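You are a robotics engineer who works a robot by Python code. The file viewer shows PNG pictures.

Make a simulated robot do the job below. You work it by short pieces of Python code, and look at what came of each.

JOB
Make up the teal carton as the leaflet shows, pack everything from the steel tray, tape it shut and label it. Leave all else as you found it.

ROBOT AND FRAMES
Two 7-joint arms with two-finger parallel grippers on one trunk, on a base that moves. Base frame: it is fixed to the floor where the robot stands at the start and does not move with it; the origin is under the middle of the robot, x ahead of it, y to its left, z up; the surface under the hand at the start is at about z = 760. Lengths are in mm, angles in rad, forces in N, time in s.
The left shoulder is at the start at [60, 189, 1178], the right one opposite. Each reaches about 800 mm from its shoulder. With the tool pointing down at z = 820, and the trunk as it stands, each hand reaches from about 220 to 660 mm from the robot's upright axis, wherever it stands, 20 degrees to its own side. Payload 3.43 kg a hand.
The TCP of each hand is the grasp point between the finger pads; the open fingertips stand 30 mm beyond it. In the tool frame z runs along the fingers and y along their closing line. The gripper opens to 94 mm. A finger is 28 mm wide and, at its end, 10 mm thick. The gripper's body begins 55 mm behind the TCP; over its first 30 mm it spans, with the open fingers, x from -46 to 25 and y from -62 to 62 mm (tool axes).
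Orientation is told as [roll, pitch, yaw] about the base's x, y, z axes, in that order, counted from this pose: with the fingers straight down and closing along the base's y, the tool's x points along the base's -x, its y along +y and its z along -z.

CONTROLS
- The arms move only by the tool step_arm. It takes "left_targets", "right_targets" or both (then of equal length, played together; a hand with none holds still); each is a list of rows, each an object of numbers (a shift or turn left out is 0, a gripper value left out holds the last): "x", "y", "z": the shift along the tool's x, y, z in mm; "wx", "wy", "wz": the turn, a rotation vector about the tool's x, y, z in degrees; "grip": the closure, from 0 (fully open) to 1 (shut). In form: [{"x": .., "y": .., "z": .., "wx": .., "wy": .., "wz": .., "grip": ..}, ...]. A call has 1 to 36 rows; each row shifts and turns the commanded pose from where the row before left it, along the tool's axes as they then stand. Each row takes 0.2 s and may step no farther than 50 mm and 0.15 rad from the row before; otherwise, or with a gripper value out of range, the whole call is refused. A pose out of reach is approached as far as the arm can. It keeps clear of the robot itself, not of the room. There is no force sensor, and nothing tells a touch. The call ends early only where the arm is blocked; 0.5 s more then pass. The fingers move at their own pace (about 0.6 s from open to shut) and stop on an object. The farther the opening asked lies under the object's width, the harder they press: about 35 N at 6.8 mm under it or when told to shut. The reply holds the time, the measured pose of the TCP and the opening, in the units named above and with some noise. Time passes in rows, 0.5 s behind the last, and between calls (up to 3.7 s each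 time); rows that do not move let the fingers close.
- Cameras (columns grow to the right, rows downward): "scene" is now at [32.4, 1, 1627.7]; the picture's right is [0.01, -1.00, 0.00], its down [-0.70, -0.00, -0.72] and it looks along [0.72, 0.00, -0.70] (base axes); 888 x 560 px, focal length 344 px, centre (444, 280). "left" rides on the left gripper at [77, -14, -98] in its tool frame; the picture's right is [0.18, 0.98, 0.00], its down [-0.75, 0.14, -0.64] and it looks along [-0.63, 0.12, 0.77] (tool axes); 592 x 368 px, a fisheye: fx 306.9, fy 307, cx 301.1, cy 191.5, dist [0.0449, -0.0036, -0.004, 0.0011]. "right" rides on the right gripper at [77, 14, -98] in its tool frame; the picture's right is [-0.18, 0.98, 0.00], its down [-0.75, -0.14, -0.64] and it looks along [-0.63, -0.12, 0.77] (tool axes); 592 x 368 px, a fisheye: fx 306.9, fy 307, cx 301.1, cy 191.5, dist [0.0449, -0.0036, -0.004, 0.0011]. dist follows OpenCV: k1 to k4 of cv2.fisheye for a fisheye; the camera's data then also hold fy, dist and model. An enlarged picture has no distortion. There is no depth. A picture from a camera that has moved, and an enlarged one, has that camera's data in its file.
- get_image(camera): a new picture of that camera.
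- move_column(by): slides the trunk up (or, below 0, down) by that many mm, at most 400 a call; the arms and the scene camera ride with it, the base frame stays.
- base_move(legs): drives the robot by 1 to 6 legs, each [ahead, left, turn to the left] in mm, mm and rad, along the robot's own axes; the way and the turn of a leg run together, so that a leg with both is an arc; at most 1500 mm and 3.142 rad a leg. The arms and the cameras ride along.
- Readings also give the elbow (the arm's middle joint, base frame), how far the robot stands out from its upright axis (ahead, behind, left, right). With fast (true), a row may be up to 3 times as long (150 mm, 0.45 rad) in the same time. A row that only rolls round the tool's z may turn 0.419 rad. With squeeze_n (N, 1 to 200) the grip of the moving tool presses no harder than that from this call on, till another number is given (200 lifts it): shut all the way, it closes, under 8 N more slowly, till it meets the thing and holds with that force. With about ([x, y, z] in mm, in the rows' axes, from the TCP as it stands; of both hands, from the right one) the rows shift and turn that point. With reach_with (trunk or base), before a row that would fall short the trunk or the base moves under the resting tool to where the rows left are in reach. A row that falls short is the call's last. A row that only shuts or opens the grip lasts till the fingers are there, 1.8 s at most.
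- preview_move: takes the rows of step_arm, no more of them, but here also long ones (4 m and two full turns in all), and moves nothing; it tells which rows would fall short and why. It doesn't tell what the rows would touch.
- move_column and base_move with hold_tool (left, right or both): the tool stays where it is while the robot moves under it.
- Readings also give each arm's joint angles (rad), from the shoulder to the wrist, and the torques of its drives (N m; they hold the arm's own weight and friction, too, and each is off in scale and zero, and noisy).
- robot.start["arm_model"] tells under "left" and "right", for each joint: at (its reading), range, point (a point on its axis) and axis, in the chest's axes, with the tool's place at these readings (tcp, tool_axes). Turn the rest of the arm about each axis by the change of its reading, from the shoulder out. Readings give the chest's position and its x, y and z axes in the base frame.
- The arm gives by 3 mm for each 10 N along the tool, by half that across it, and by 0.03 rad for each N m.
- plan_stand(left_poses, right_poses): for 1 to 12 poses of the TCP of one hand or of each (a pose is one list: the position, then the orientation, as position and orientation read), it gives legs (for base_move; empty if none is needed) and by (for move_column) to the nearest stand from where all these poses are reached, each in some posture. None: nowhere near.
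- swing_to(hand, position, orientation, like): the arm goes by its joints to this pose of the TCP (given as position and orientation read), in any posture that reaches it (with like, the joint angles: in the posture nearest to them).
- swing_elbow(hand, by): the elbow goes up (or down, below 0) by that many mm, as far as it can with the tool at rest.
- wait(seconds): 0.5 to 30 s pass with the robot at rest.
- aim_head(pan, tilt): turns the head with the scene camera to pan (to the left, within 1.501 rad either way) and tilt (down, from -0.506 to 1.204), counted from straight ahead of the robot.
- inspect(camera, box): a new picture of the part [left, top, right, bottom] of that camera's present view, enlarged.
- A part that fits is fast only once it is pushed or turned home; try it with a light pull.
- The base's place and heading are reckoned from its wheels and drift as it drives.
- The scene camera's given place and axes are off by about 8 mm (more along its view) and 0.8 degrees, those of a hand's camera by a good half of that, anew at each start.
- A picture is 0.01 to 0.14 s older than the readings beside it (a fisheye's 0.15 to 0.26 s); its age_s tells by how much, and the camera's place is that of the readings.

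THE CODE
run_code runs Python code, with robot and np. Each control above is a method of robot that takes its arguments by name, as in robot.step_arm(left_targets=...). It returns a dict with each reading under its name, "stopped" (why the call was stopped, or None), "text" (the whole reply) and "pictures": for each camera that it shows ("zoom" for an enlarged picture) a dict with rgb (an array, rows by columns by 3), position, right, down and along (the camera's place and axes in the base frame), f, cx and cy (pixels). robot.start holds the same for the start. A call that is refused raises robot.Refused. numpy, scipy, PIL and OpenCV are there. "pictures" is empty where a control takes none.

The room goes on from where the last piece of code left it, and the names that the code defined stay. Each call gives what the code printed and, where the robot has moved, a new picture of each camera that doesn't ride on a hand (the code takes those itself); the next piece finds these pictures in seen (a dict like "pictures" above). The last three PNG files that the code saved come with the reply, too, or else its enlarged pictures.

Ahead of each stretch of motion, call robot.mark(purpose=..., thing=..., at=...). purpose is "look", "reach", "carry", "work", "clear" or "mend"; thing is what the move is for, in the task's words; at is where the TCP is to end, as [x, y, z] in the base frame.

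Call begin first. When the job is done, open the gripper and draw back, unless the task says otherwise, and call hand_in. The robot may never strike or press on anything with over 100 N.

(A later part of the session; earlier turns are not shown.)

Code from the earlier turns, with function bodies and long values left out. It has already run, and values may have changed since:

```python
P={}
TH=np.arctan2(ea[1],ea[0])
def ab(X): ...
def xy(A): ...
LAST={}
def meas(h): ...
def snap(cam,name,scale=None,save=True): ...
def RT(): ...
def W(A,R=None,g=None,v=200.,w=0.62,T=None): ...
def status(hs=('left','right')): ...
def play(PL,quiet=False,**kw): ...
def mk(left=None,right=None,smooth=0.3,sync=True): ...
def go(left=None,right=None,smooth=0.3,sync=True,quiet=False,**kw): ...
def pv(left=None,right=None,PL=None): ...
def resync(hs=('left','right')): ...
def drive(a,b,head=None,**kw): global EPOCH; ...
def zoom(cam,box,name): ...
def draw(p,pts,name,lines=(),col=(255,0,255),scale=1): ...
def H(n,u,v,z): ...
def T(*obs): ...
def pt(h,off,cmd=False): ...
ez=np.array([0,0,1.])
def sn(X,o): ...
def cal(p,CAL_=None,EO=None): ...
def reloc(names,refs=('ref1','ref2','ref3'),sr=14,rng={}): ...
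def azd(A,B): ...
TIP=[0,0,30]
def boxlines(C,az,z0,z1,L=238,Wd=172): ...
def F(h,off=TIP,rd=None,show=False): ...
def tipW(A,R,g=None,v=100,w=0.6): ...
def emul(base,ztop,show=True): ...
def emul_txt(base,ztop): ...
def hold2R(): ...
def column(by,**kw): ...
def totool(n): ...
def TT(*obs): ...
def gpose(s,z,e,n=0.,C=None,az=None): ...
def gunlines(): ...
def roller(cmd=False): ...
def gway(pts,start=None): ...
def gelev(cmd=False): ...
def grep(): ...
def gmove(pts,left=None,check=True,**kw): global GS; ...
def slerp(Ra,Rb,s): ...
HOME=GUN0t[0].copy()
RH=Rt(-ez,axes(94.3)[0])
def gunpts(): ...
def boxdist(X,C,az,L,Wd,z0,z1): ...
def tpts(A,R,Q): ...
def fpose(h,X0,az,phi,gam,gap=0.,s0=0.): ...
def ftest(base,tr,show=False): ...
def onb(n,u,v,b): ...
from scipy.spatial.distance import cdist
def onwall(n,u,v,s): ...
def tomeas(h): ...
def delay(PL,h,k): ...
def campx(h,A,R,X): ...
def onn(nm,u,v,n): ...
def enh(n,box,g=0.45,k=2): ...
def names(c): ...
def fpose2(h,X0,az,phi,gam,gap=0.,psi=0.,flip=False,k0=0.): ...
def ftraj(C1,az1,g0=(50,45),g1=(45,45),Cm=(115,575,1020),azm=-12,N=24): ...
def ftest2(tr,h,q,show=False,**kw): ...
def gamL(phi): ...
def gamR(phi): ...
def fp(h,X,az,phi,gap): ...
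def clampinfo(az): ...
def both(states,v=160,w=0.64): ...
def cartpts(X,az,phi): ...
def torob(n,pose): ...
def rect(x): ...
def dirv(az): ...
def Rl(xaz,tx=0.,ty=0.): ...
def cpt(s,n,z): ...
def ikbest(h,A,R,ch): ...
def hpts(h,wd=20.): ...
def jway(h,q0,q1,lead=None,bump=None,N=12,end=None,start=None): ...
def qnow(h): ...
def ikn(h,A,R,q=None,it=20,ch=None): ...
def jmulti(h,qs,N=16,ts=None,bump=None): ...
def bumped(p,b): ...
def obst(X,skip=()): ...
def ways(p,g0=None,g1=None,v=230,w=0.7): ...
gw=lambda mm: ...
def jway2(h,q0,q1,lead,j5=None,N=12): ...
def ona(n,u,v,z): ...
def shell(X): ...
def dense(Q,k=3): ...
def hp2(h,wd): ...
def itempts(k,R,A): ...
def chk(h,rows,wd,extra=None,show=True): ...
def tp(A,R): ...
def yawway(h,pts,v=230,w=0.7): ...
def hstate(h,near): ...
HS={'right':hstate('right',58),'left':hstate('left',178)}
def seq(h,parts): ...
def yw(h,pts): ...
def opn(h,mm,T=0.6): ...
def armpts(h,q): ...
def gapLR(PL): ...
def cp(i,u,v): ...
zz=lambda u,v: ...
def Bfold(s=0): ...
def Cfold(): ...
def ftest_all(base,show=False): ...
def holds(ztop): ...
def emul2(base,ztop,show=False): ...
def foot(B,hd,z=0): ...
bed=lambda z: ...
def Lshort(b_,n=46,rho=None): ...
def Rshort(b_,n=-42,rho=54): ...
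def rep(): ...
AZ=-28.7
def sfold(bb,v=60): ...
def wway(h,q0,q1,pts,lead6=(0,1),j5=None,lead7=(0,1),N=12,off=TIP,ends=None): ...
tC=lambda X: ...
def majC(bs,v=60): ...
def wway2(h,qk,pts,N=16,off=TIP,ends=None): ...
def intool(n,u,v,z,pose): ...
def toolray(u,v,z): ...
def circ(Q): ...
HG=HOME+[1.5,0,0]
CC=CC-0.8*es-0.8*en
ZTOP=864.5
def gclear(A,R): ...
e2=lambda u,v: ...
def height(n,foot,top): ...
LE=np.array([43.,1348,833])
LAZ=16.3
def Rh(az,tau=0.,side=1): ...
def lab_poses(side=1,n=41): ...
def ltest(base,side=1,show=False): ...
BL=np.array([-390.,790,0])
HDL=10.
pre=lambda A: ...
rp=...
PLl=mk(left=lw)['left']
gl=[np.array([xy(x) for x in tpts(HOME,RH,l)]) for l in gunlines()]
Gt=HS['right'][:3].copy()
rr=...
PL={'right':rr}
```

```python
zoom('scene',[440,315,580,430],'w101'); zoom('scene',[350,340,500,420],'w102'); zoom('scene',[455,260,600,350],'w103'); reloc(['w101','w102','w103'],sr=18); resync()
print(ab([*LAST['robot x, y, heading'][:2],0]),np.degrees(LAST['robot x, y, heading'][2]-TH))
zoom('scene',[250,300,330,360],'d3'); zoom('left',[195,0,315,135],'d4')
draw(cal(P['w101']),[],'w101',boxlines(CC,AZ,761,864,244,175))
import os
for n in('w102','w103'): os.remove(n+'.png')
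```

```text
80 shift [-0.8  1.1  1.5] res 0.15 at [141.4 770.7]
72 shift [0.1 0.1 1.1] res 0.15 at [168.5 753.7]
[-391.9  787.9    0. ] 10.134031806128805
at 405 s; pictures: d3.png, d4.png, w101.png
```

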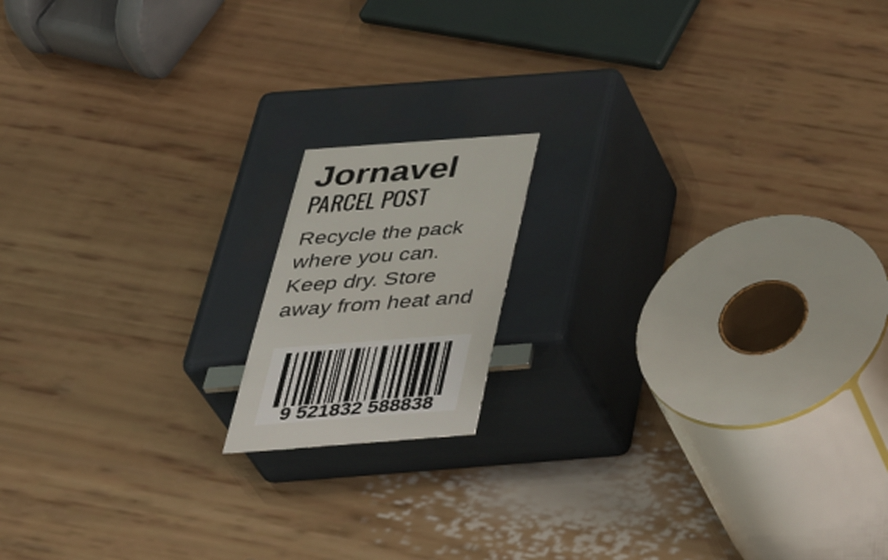

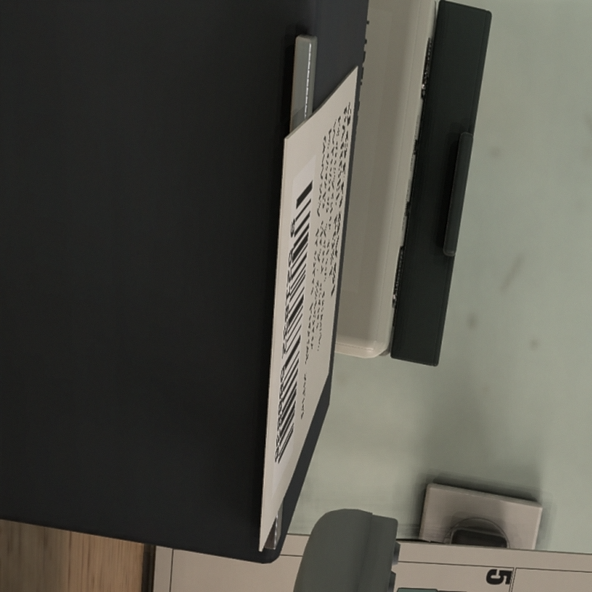

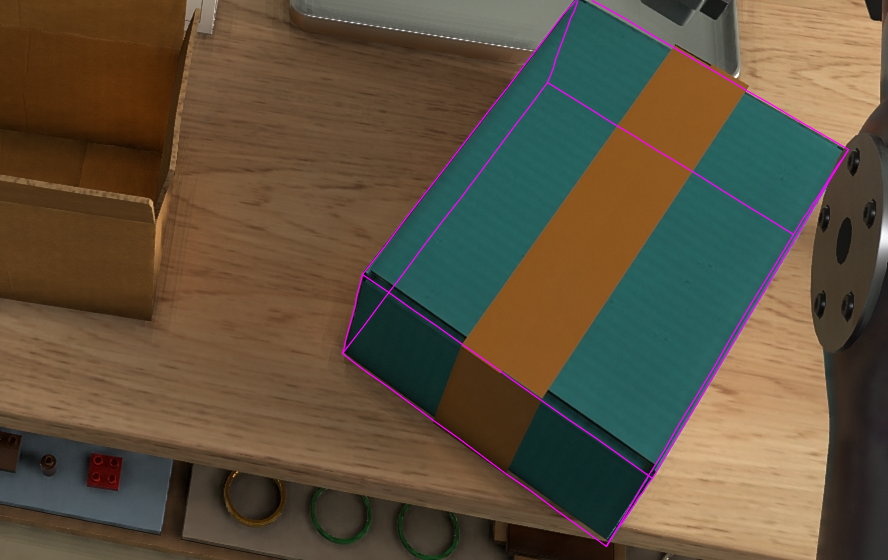

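```python
LB={}
for nm,a_,b_ in[('BL',(223,453),(285,137)),('BR',(476,435),(260,551)),('TL',(305,150),(357,66)),('TR',(540,133),(327,378)),('barL',(204,389),(308,37)),('barR',(531,365),(279,549))]:
    X,e=T(('d3',*a_),('d4',*b_)); LB[nm]=X; print(nm,X.round(1),e)
print(azd(LB['BL'],LB['TL']),azd(LB['BR'],LB['TR']),azd(LB['BR'],LB['BL']),azd(LB['barR'],LB['barL']))
LE=(LB['BL']+LB['BR'])/2; LAZ=azd(LB['BR'],LB['BL'])[0]-90; print(LE,LAZ,'overhang',((LB['barL']+LB['barR'])/2-LE)@dirv(LAZ))
print('front foot',[(H('d3',*uv,761)-LE)@dirv(LAZ) for uv in[(270,482),(628,454)]])
```

```text
BL [  32.9 1385.9  832.3] [1.0, 1.0]
BR [  53.3 1312.   832.6] [0.9, 0.9]
TL [ 142.1 1416.6  833.4] [0.9, 0.9]
TR [ 162.6 1342.3  833.9] [0.2, 0.2]
barL [  53.  1403.9  831.8] [1.3, 1.3]
barR [  79.8 1306.8  833.3] [1.6, 1.6]
(15.7, 113.4) (15.5, 113.4) (105.4, 76.7) (105.4, 100.7)
[  43.1 1348.9  832.4] 15.400000000000006 overhang 24.14284625165954
front foot [np.float64(31.169795597736258), np.float64(32.03753268935458)]
at 405 s; pictures: none, as the robot has not moved
```

```python
LAZ=15.5; dL=dirv(LAZ); RG=Rh(LAZ,0,1); LE[2]=832.6
lw=[tipW(LE-35*dL+2*ez,RG,g=gw(24),v=130),tipW(LE-8*dL,RG,g=gw(24),v=80),tipW(LE+17*dL,RG,g=gw(24),v=50)]
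pv(left=lw)
robot.mark(purpose='reach',thing='label on the dispenser',at=[float(v) for v in lw[-1]['p']])
go(left=lw); print(pt('left',TIP)-LE)
snap('left','l101',save=False); snap('left','l101'); zoom('left',[240,50,370,190],'d5'); zoom('scene',[240,300,340,375],'d6')
```

```text
rows 9 every row is in reach
L [  31.4 1342.6  832.5] err [ 0.8 -2.9 -0.1] rot [-0.2  0.2 -0. ] w 24.0 q [0.81, 1.93, 0.51, 0.3, -0.76, -1.27, -1.3] tq [-0.61, -14.93, -5.77, -3.49, 0.39, -1.34, 0.0]
[17.2  1.6 -0.2]
at 407 s; pictures: scene, l101.png, d5.png, d6.png
```

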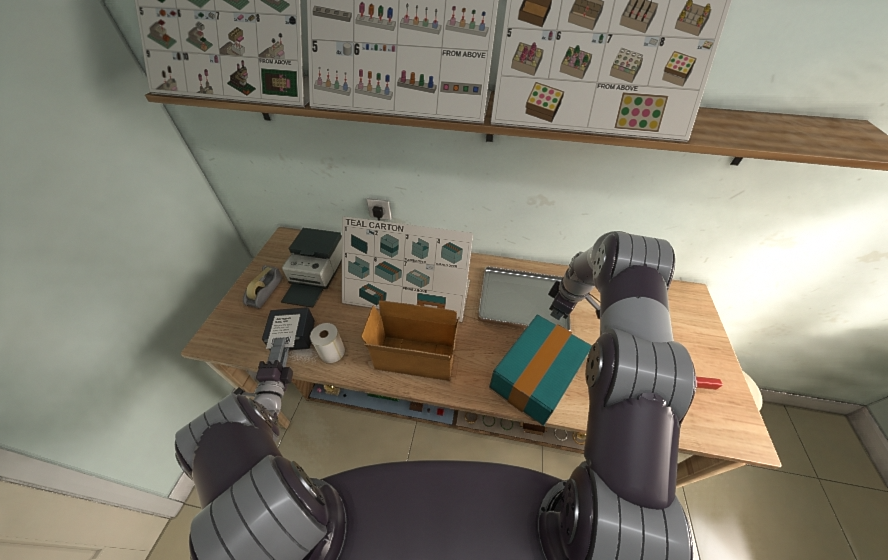

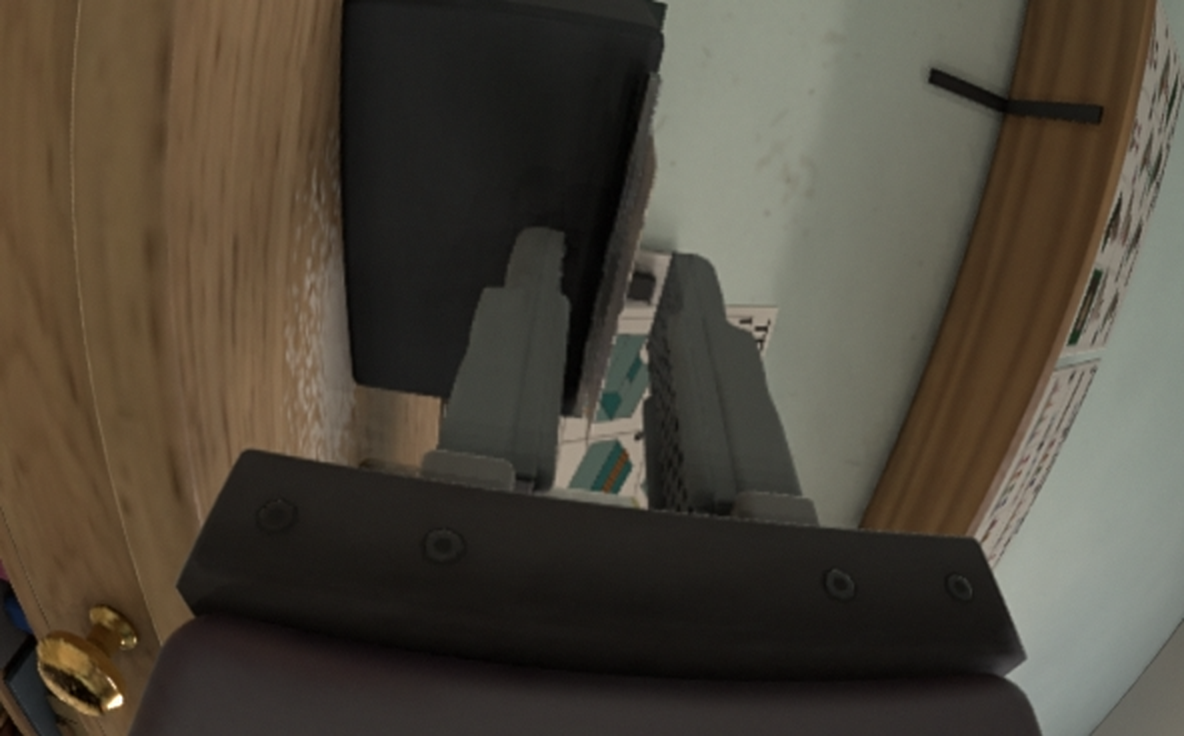

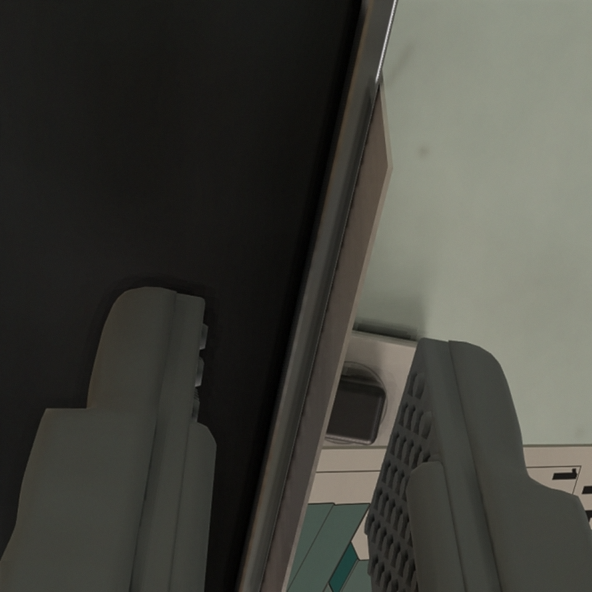

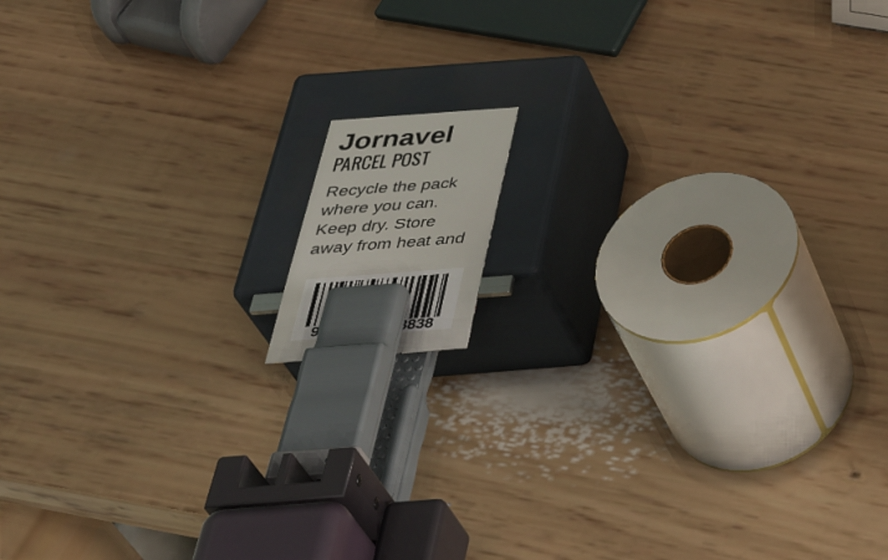

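```python
pm=meas('left')
print('label corner',intool('d5',391,167,12.5,pm),'edge',intool('d5',290,588,12.5,pm),'at bar',intool('d5',381,80,36.5,pm))
print('tips',intool('d5',205,297,30,pm),intool('d5',421,340,30,pm))
```

```text
label corner [38.1  1.9 12.5] edge [-13.3   2.5  12.5] at bar [38.7  2.2 36.5]
tips [ 13.4 -12.8  30. ] [12.8 13.1 30. ]
at 407 s; pictures: none, as the robot has not moved
```

```python
G0=LE+17*dL+2.4*ez
play({'left':seq('left',[([tipW(G0,RG,v=15)],0.0),([W(None,None,g=1.0,T=0.2)],0.0)])},squeeze_n=200)
Fa=F('left')
robot.mark(purpose='work',thing='peel the label off the dispenser',at=[float(v) for v in xy(tp(G0-40*dL+14*ez,RG))])
go(left=[tipW(G0-15*dL+3*ez,RG,v=30),tipW(G0-40*dL+14*ez,RG,v=50)],smooth=0.2); print(F('left')-Fa)
snap('left','l102',save=False); snap('left','l102'); zoom('scene',[240,300,340,375],'d7')
```

```text
L [  31.4 1342.9  834.8] err [ 0.9 -2.6 -0.2] rot [-0.1  0.2 -0. ] w 0.0 q [0.81, 1.91, 0.53, 0.31, -0.76, -1.28, -1.31] tq [-1.12, -13.64, -5.54, -3.52, 0.08, -1.31, 0.05]
L [  -6.3 1332.5  849.1] err [ 1.7 -2.2  0.1] rot [-0.2  0.2 -0. ] w 0.0 q [0.89, 1.7, 0.77, 0.41, -0.81, -1.39, -1.38] tq [-0.08, -13.95, -5.11, -3.06, 0.23, -1.29, 0.07]
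[ 1.3 -0.8 -0.2]
at 410 s; pictures: scene, l102.png, d7.png
```

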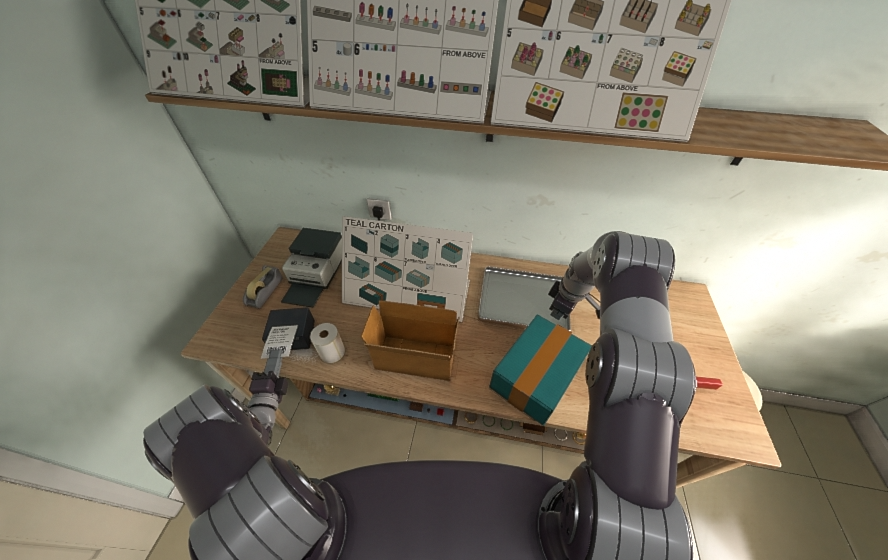

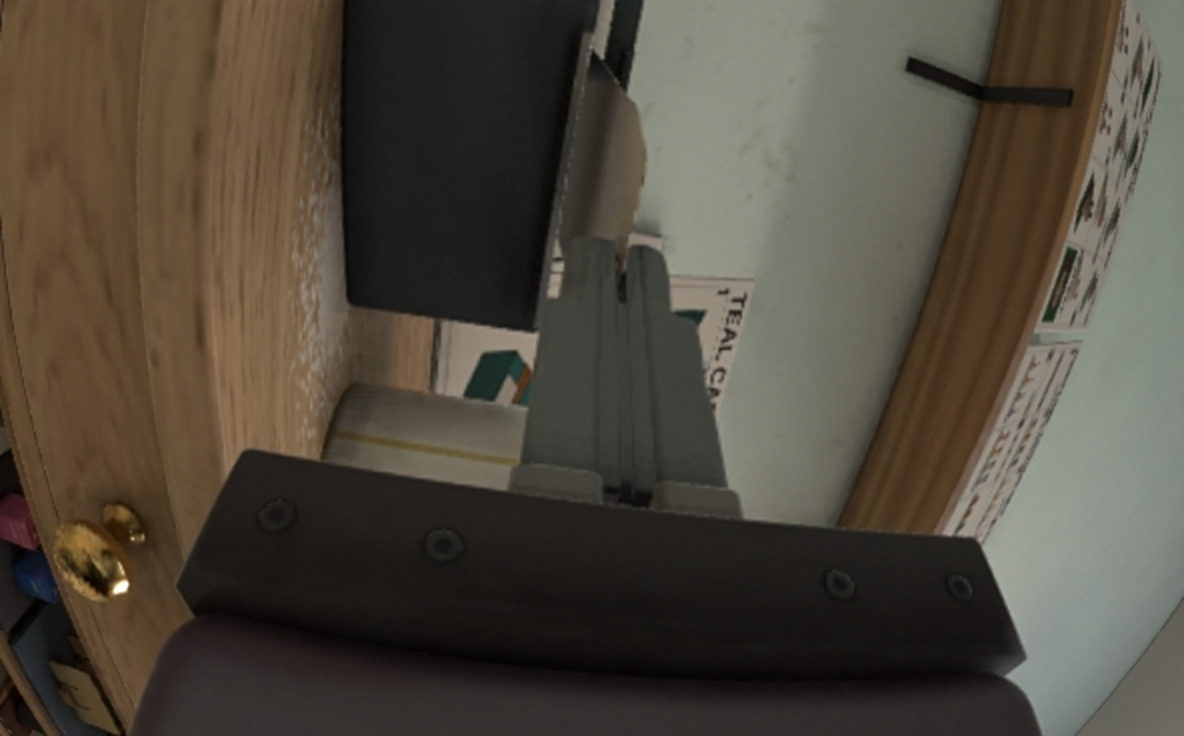

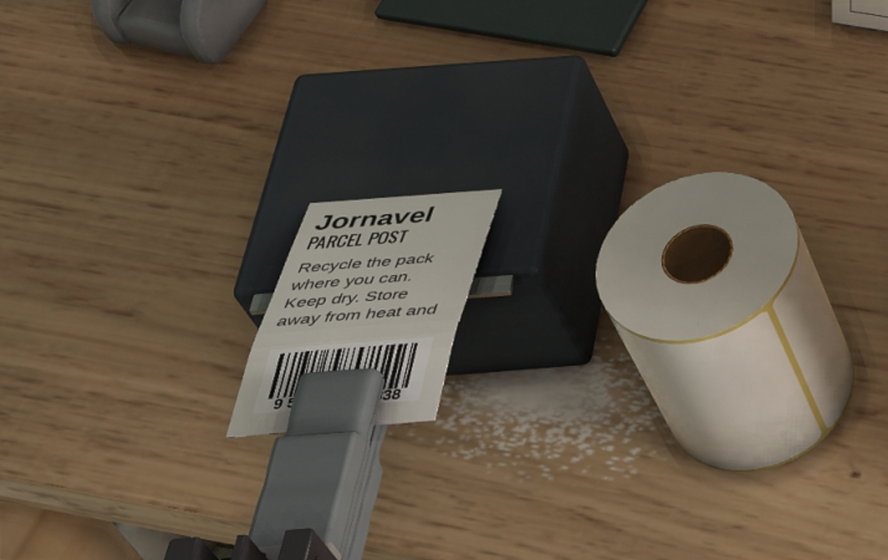

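```python
NLB=43.
keys=[(G0-40*dL+14*ez,LAZ,0),(np.array([-5,1330,920.]),14,0),(np.array([-15,1230,1005.]),8,0),(np.array([-5,1050,1015.]),-3,2),(np.array([10,860,1010.]),-16,4),(cpt(-62,NLB+15,ZTOP+105),AZ+2,4),(cpt(-46,NLB,ZTOP+62),AZ,4)]
def hway(keys,v=220):
    out=[]
    for (a,az0,t0),(b,az1,t1) in zip(keys[:-1],keys[1:]):
        n=int(max(1,np.linalg.norm(b-a)/30))
        for k in np.arange(1,n+1)/n: R=Rh(az0+(az1-az0)*k,t0+(t1-t0)*k,1); out.append(W(tp(a+(b-a)*k,R),R,v=v))
    return out
LP=np.array([[x,y,z] for x in(-40,42) for y,z in((0,13),(-10,70),(-45,120),(0,127))],float)
lw=hway(keys); PL=mk(left=lw); XR=tpts(*tomeas('right'),hp2('right',0)); q=qnow('left')
for p,R,g in PL['left'][::2]:
    X=tpts(ab(p),R,np.vstack([hp2('left',0),LP])); q=ikn('left',ab(p),R,q,15); print((ab(p)+30*(RT().T@R)[:,2]).round(0),obst(X,skip=('teal',)),round(boxdist(X,CC,AZ,244,175,761,865)),round(boxdist(X,np.array([100,1235,0]),0,90,90,761,870)),round(cdist(X,XR).min()),q.round(2).tolist())
pv(PL=PL)
```

```text
[  16. 1340.  863.] (57, 'table') 547 32 691 [0.9, 1.63, 0.78, 0.52, -0.83, -1.42, -1.41]
[  -6. 1315.  931.] (125, 'table') 533 23 669 [0.95, 1.21, 1.07, 0.78, -0.9, -1.52, -1.5]
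[ -13. 1252.  986.] (150, 'brown') 489 71 604 [0.9, 0.88, 1.25, 1.07, -0.92, -1.61, -1.62]
[ -12. 1173. 1008.] (73, 'brown') 416 92 518 [0.77, 0.74, 1.32, 1.3, -0.88, -1.7, -1.74]
[  -7. 1087. 1013.] (30, 'brown') 326 114 424 [0.51, 0.72, 1.35, 1.45, -0.73, -1.83, -1.82]
[  -1. 1001. 1014.] (30, 'brown') 237 184 330 [0.11, 0.71, 1.38, 1.5, -0.43, -1.94, -1.75]
[   6.  915. 1011.] (26, 'brown') 155 250 239 [-0.34, 0.69, 1.38, 1.5, -0.06, -1.93, -1.6]
[  24.  833. 1004.] (18, 'brown') 97 282 152 [-0.64, 0.73, 1.29, 1.42, 0.16, -1.8, -1.52]
[ 63. 759. 987.] (35, 'brown') 71 317 72 [-0.76, 0.85, 1.16, 1.24, 0.2, -1.6, -1.55]
[100. 689. 966.] (17, 'brown') 49 366 48 [-0.83, 1.04, 1.0, 1.01, 0.19, -1.41, -1.59]
[111. 661. 926.] (39, 'brown') 10 383 40 [-0.84, 1.26, 0.89, 0.82, 0.17, -1.33, -1.6]
rows 21 every row is in reach
at 410 s; pictures: scene
```

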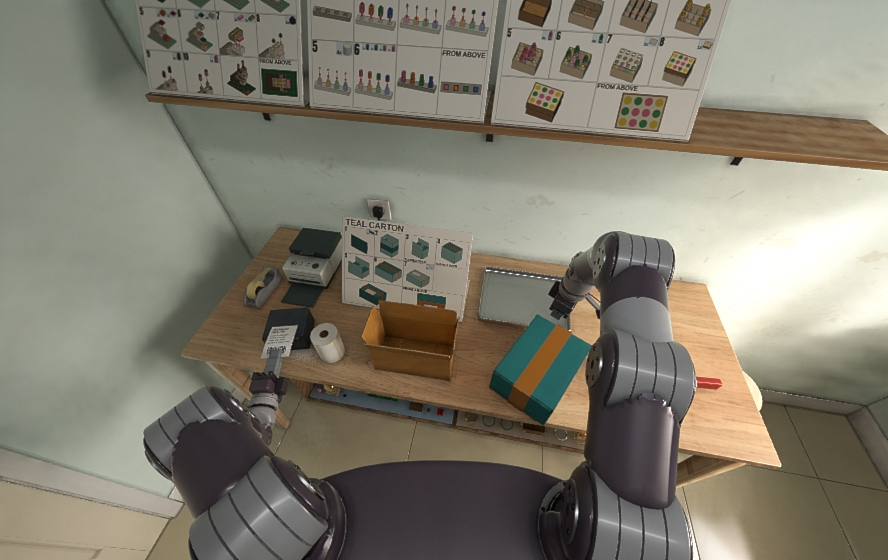

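```python
robot.mark(purpose='carry',thing='label to the top of the teal carton',at=[float(v) for v in xy(tp(cpt(-40,NLB,ZTOP+18),Rh(AZ,5,1)))])
go(left=hway(keys[:2],v=110))
snap('left','l103',save=False); snap('left','l103'); zoom('left',[220,0,370,150],'d8'); zoom('scene',[225,295,325,370],'d9')
```

```text
L [ -33.  1320.2  919.6] err [ 1.1 -2.5 -0.4] rot [-0.2 -0.1  0.2] w 0.0 q [0.95, 1.26, 1.09, 0.66, -0.89, -1.49, -1.46] tq [-0.41, -13.65, -5.1, -2.42, 0.1, -1.42, 0.06]
at 412 s; pictures: scene, l103.png, d8.png, d9.png
```

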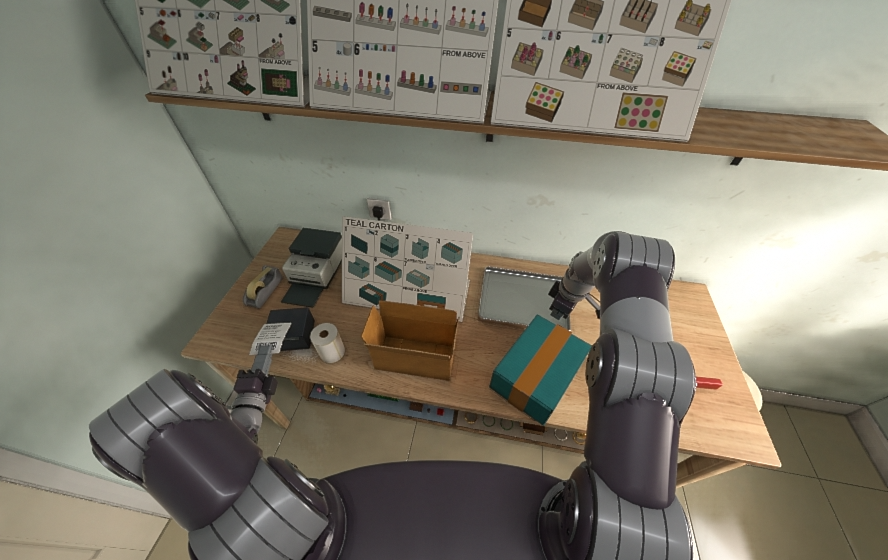

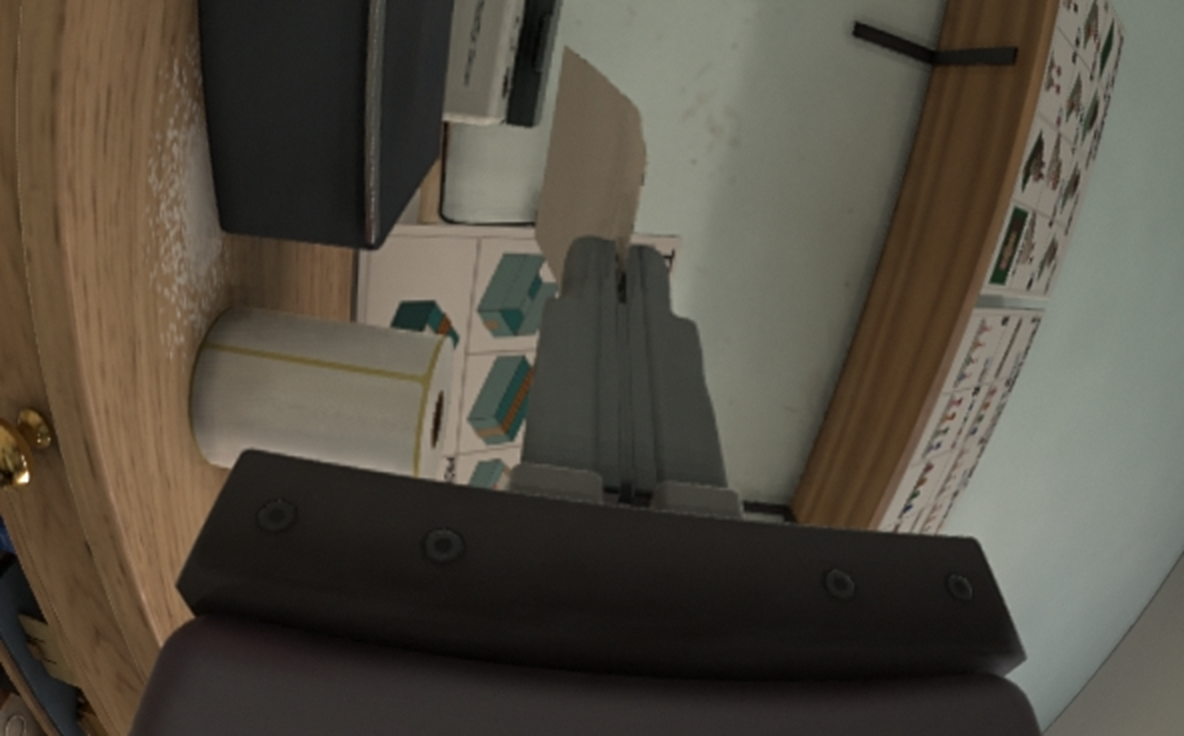

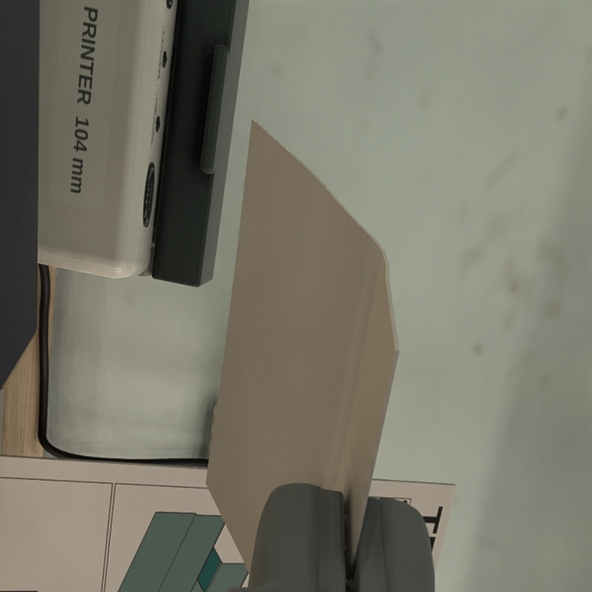

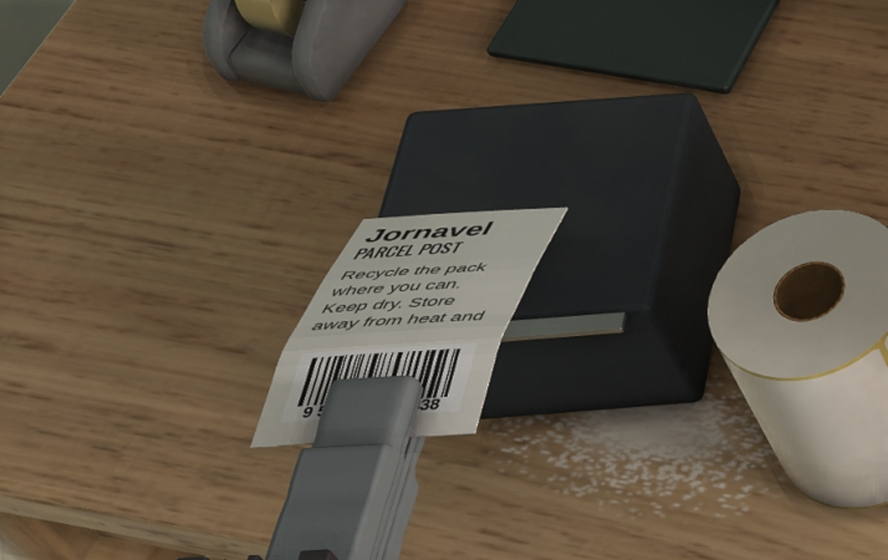

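```python
pm=meas('left'); tl=lambda X:(pm[1].T@(xy(X)-pm[0])).round(1)
for nm,a_,b_ in[('BL',(251,447),(398,351)),('TL',(363,219),(252,120)),('TR',(568,207),(207,481)),('bend',(283,350),(386,262))]:
    X,e=T(('d9',*a_),('d8',*b_)); print(nm,tl(X),e)
print(intool('d9',476,432,12.5,pm))
```

```text
BL [38.5  0.5 10.6] [0.6, 0.6]
TL [ 38.9 -22.2 119.4] [0.6, 0.6]
TR [-36.7 -22.2 120.3] [0.9, 0.9]
bend [37.9  1.3 48.2] [0.1, 0.1]
[-36.4  -1.8  12.5]
at 412 s; pictures: none, as the robot has not moved
```

```python
NLB=43.; SF=55.; TAU=18.
def lay(h,s=None):
    s=SF-np.sqrt(92.6**2-h**2) if s is None else s
    return cpt(s,NLB-1,ZTOP+h)
keys=[(np.array([-5,1330,920.]),14,0),(np.array([-15,1235,1005.]),8,0),(np.array([0,1050,1025.]),-3,5),(np.array([25,850,1025.]),-16,10),(cpt(-45,NLB+15,ZTOP+135),AZ+2,16),(lay(68,-25),AZ,TAU)]
LP=np.array([[x,y,z] for x in(-37,39) for y,z in((0,11),(0,48),(-10,85),(-22,120))],float)
lw=hway(keys)
HS['right']=hstate('right',243); HS0={h:HS[h].copy() for h in HS}
rw=yw('right',[(cpt(105,NLB,ZTOP+55),AZ+360,-3,0,gw(36),150)])
PL=delay({'left':mk(left=lw)['left'],'right':mk(right=rw)['right']},'right',4); q=qnow('left')
for a,b in list(zip(PL['left'],PL['right']))[::2]:
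    p,R,g=a; X=tpts(ab(p),R,np.vstack([hp2('left',0),LP])); XR=tpts(ab(b[0]),b[1],hp2('right',36)); q=ikn('left',ab(p),R,q,15); print((ab(p)+30*(RT().T@R)[:,2]).round(0),obst(X,skip=('teal',)),round(boxdist(X,CC,AZ,245,175,761,865)),round(cdist(X,XR).min()),q.round(2).tolist())
Rp=Rh(AZ,TAU,1)
bodyp=np.array([[x,y,-55] for x in(-46,0,25) for y in np.arange(-62,1,4)],float)
for h in(48.7,40,32,24,16.5): A=tp(lay(h),Rp); print(h,sn(lay(h),CC).round(1),round(boxdist(tpts(A,Rp,bodyp),CC,AZ,245.6,175,761,865),1),round(boxdist(tpts(A,Rp,hp2('left',0)),CC,AZ,245.6,175,761,865),1))
pv(PL={'left':PL['left']+[(xy(tp(lay(h),Rp)),Rp,1) for h in(48,32,16.5)],'right':PL['right']+[(xy(tp(cpt(s,NLB,ZTOP),Rl(AZ+360))),Rl(AZ+360),.6) for s in(60,38)]})
```

```text
[  -6. 1319.  930.] (135, 'table') 536 673 [0.95, 1.2, 1.11, 0.71, -0.9, -1.5, -1.48]
[ -12. 1259.  983.] (159, 'brown') 495 615 [0.91, 0.88, 1.28, 1.01, -0.92, -1.59, -1.59]
[ -11. 1182. 1011.] (96, 'brown') 434 533 [0.79, 0.71, 1.33, 1.29, -0.88, -1.67, -1.72]
[  -4. 1097. 1020.] (57, 'brown') 348 448 [0.54, 0.64, 1.34, 1.5, -0.73, -1.76, -1.8]
[   5. 1012. 1025.] (59, 'brown') 265 359 [0.15, 0.6, 1.35, 1.61, -0.44, -1.85, -1.75]
[  15.  927. 1025.] (56, 'brown') 188 274 [-0.28, 0.57, 1.32, 1.64, -0.09, -1.82, -1.61]
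[  31.  843. 1023.] (51, 'brown') 134 192 [-0.6, 0.57, 1.23, 1.62, 0.14, -1.67, -1.53]
[  69.  768. 1013.] (48, 'brown') 107 111 [-0.73, 0.65, 1.08, 1.49, 0.19, -1.43, -1.56]
[ 108.  695. 1002.] (72, 'brown') 92 58 [-0.81, 0.78, 0.92, 1.31, 0.19, -1.18, -1.6]
[127. 655. 946.] (50, 'brown') 33 46 [-0.83, 1.04, 0.81, 1.07, 0.17, -1.05, -1.61]
48.7 [-23.8  42.  913.2] 15.5 15.5
40 [-28.5  42.  904.5] 8.9 8.9
32 [-31.9  42.  896.5] 8.3 9.1
24 [-34.4  42.  888.5] 8.2 11.6
16.5 [-36.1  42.  881. ] 7.5 6.5
rows 23 every row is in reach
at 412 s; pictures: scene
```

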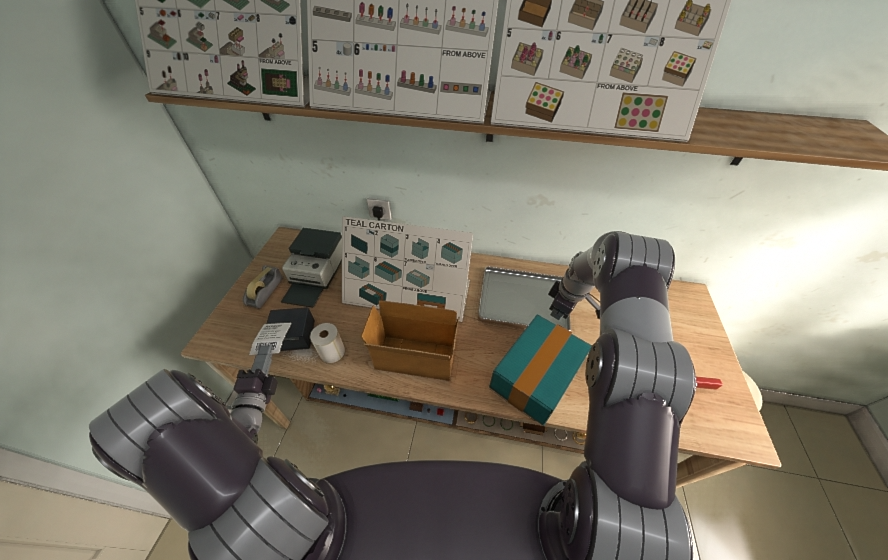

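```python
lw=hway(keys[:-1])+hway(keys[-2:],v=110)
PL=delay({'left':mk(left=lw)['left'],'right':mk(right=rw)['right']},'right',4)
print(min(obst(tpts(ab(p),R,np.vstack([hp2('left',0),LP])),skip=('teal',))[0] for p,R,g in PL['left']))
play(PL)
snap('left','l104',save=False); snap('left','l104'); snap('right','r104'); zoom('scene',[470,295,600,425],'z104')
draw(cal(P['z104']),[],'z104',boxlines(CC,AZ,761,864,244,175)+[[xy(cpt(s,n,ZTOP)) for s,n in((55,5),(55,81),(-59,81),(-59,5),(55,5))]],scale=1.3)
```

```text
49
L [103.8 661.1 940.9] err [-0.4 -2.7 -0.9] rot [ 0.1  0.3 -0.1] w 0.0 q [-0.84, 1.07, 0.89, 0.93, 0.18, -1.0, -1.62] tq [-0.49, -16.15, -7.45, -3.09, -0.06, -1.29, 0.04]
R [241.9 589.3 950.1] err [-0.4 -0.   0.6] rot [0.3 0.  0.1] w 35.9 q [0.22, 1.25, 0.13, 0.98, -0.03, 0.74, -2.66] tq [-0.73, -14.62, -9.86, -4.0, -0.03, 0.0, 0.03]
at 417 s; pictures: scene, l104.png, r104.png, z104.png
```

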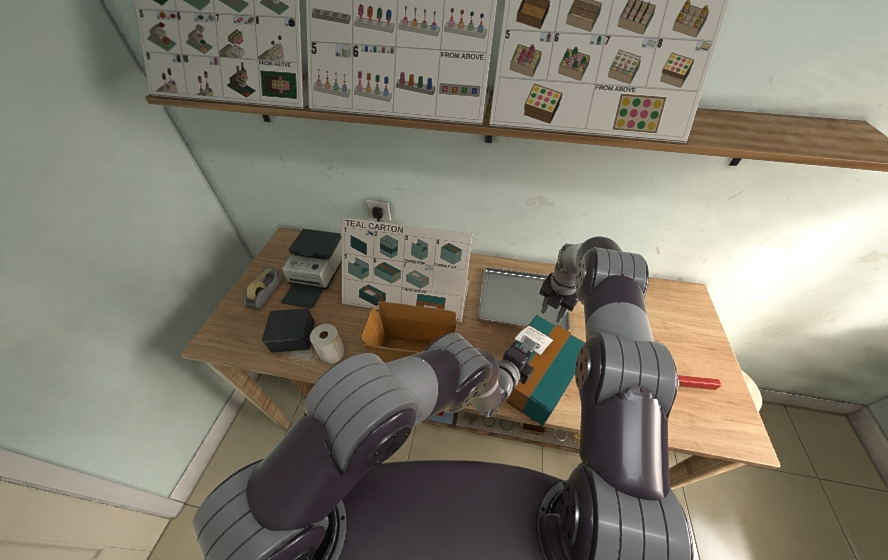

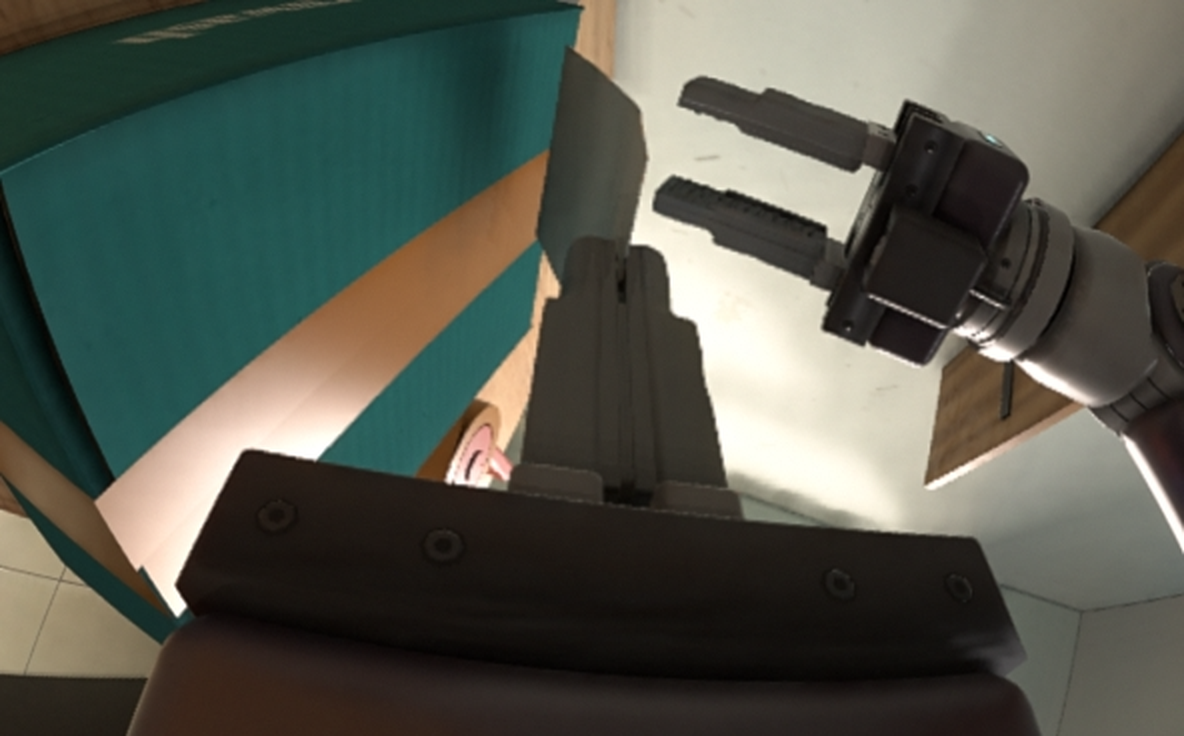

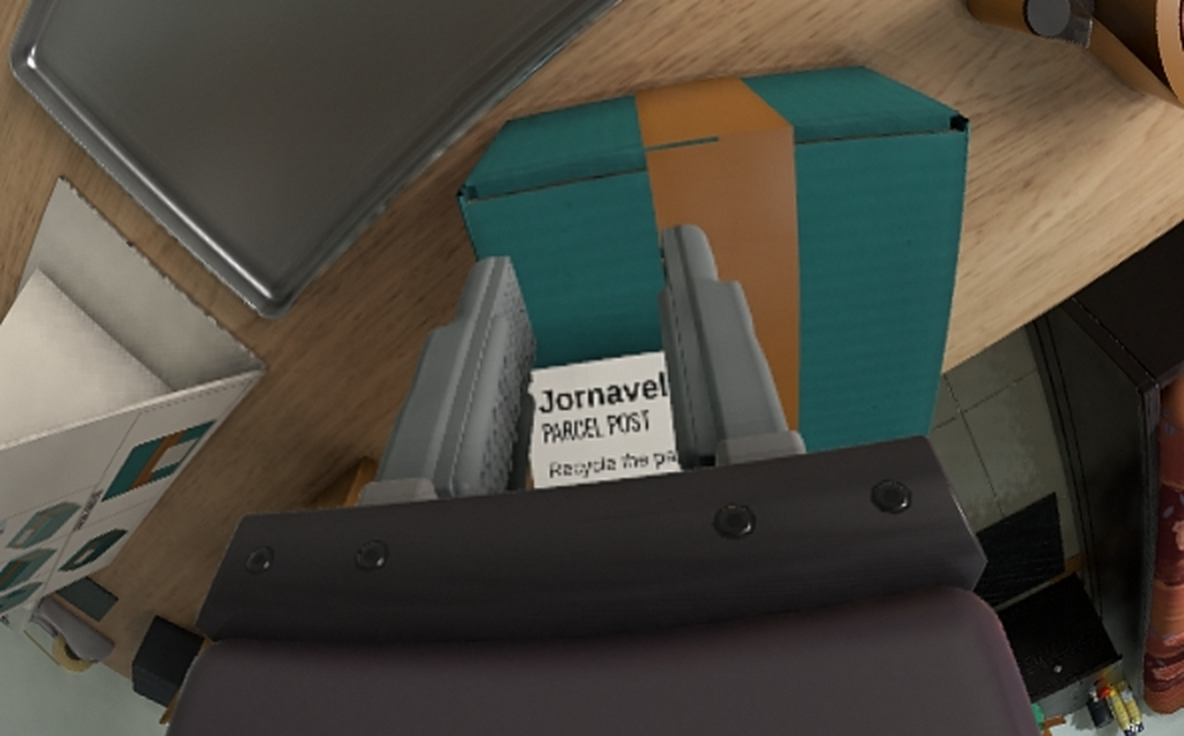

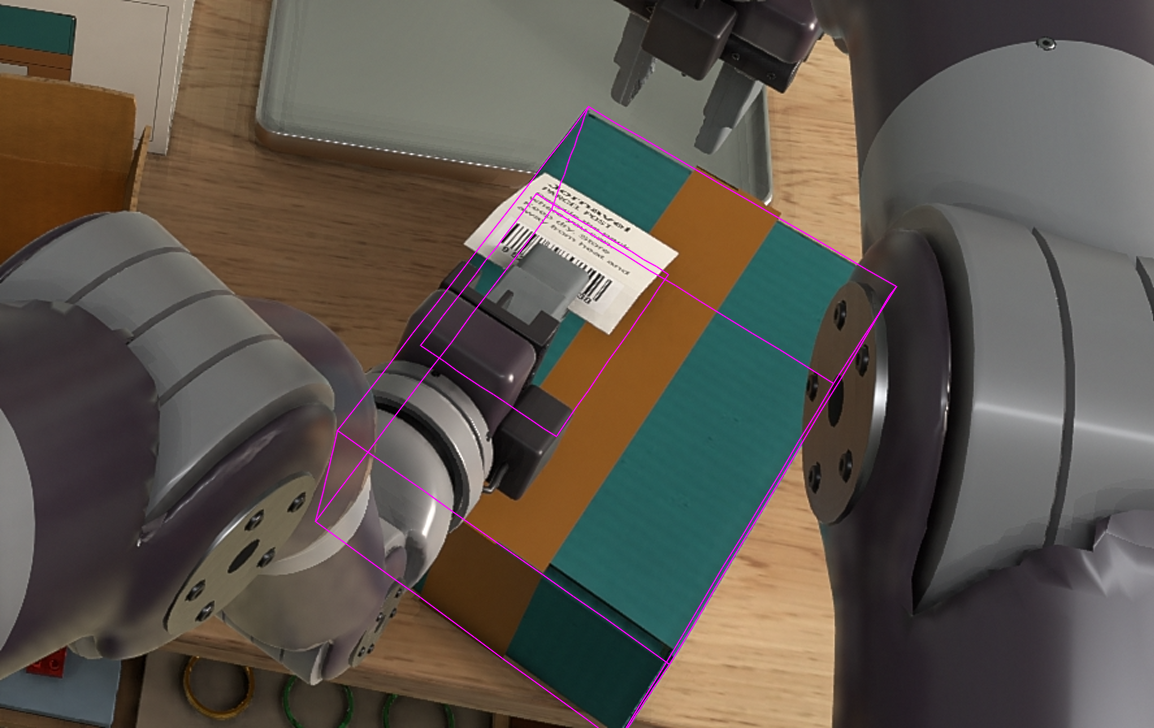

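```python
for nm,a_,b_ in[('TL',(546,174),(567,46)),('TR',(678,254),(538,236)),('BL',(464,244),(648,158)),('farleft corner',(588,108),(581,8))]:
    X,e=T(('z104',a_[0]/1.3,a_[1]/1.3),('l104',b_[0]/2,b_[1]/2)); print(nm,(sn(X,CC)-[0,0,ZTOP]).round(1),e)
print('tape edge',[sn(H('l104',u/2,v/2,864),CC).round(1).tolist() for u,v in[(97,499),(300,322),(545,153)]],'flap edge',[sn(H('l104',u/2,v/2,864),CC).round(1).tolist() for u,v in[(5,178),(300,63),(575,12)]])
print('tool pred',[(sn(pt('left',o),CC)-[0,0,ZTOP]).round(1).tolist() for o in([38.8,-22.2,119.5],[-36.7,-22.2,120.3],[38.5,0,10.6],[-36.7,0,11])])
print('right cam',[sn(H('r104',u/2,v/2,864),CC).round(1).tolist() for u,v in[(459,195),(969,120),(646,150),(793,126)]])
```

```text
TL [56.  79.2 17.3] [1.3, 1.3]
TR [54.8  4.2 18.5] [1.1, 1.1]
BL [-41.8  79.4  72.7] [1.1, 1.1]
farleft corner [123.1  86.4  -4. ] [1.7, 1.7]
tape edge [[-124.4, 22.3, 864.0], [-59.1, 22.8, 864.0], [97.3, 21.6, 864.0]] flap edge [[-118.2, 84.3, 864.0], [-53.5, 85.0, 864.0], [105.0, 84.6, 864.0]]
tool pred [[53.9, 77.9, 17.7], [54.5, 2.4, 17.5], [-42.5, 77.9, 73.0], [-42.3, 2.7, 73.0]]
right cam [[119.3, 85.4, 864.0], [121.8, -89.1, 864.0], [122.6, 21.8, 864.0], [124.1, -26.0, 864.0]]
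at 417 s; pictures: none, as the robot has not moved
```

```python
lw=[tipW(lay(50,-24.3),Rp,v=50)]+[tipW(lay(h),Rp,v=30) for h in(44,38,32,26,21,17.5)]
Fa=F('left'); go(left=lw,smooth=0.2); print(F('left')-Fa,sn(pt('left',TIP),CC)-[0,0,ZTOP])
snap('left','l105',save=False); snap('left','l105'); zoom('left',[230,0,340,130],'l105z'); zoom('scene',[490,305,570,385],'z105')
draw(cal(P['z105']),[],'z105',[[xy(cpt(s,n,ZTOP)) for s,n in((55,3.5),(55,79),(-59,79),(-59,3.5),(55,3.5))]],scale=1.2)
```

```text
L [ 94.5 666.9 890.1] err [-0.1 -2.2 -1.2] rot [ 0.1  0.3 -0.1] w 0.0 q [-0.84, 1.26, 0.84, 0.81, 0.18, -1.03, -1.61] tq [-0.47, -16.33, -6.68, -3.17, -0.01, -1.28, 0.04]
[-1.   0.4  0.4] [-35.1  40.   16.2]
at 419 s; pictures: scene, l105.png, l105z.png, z105.png
```

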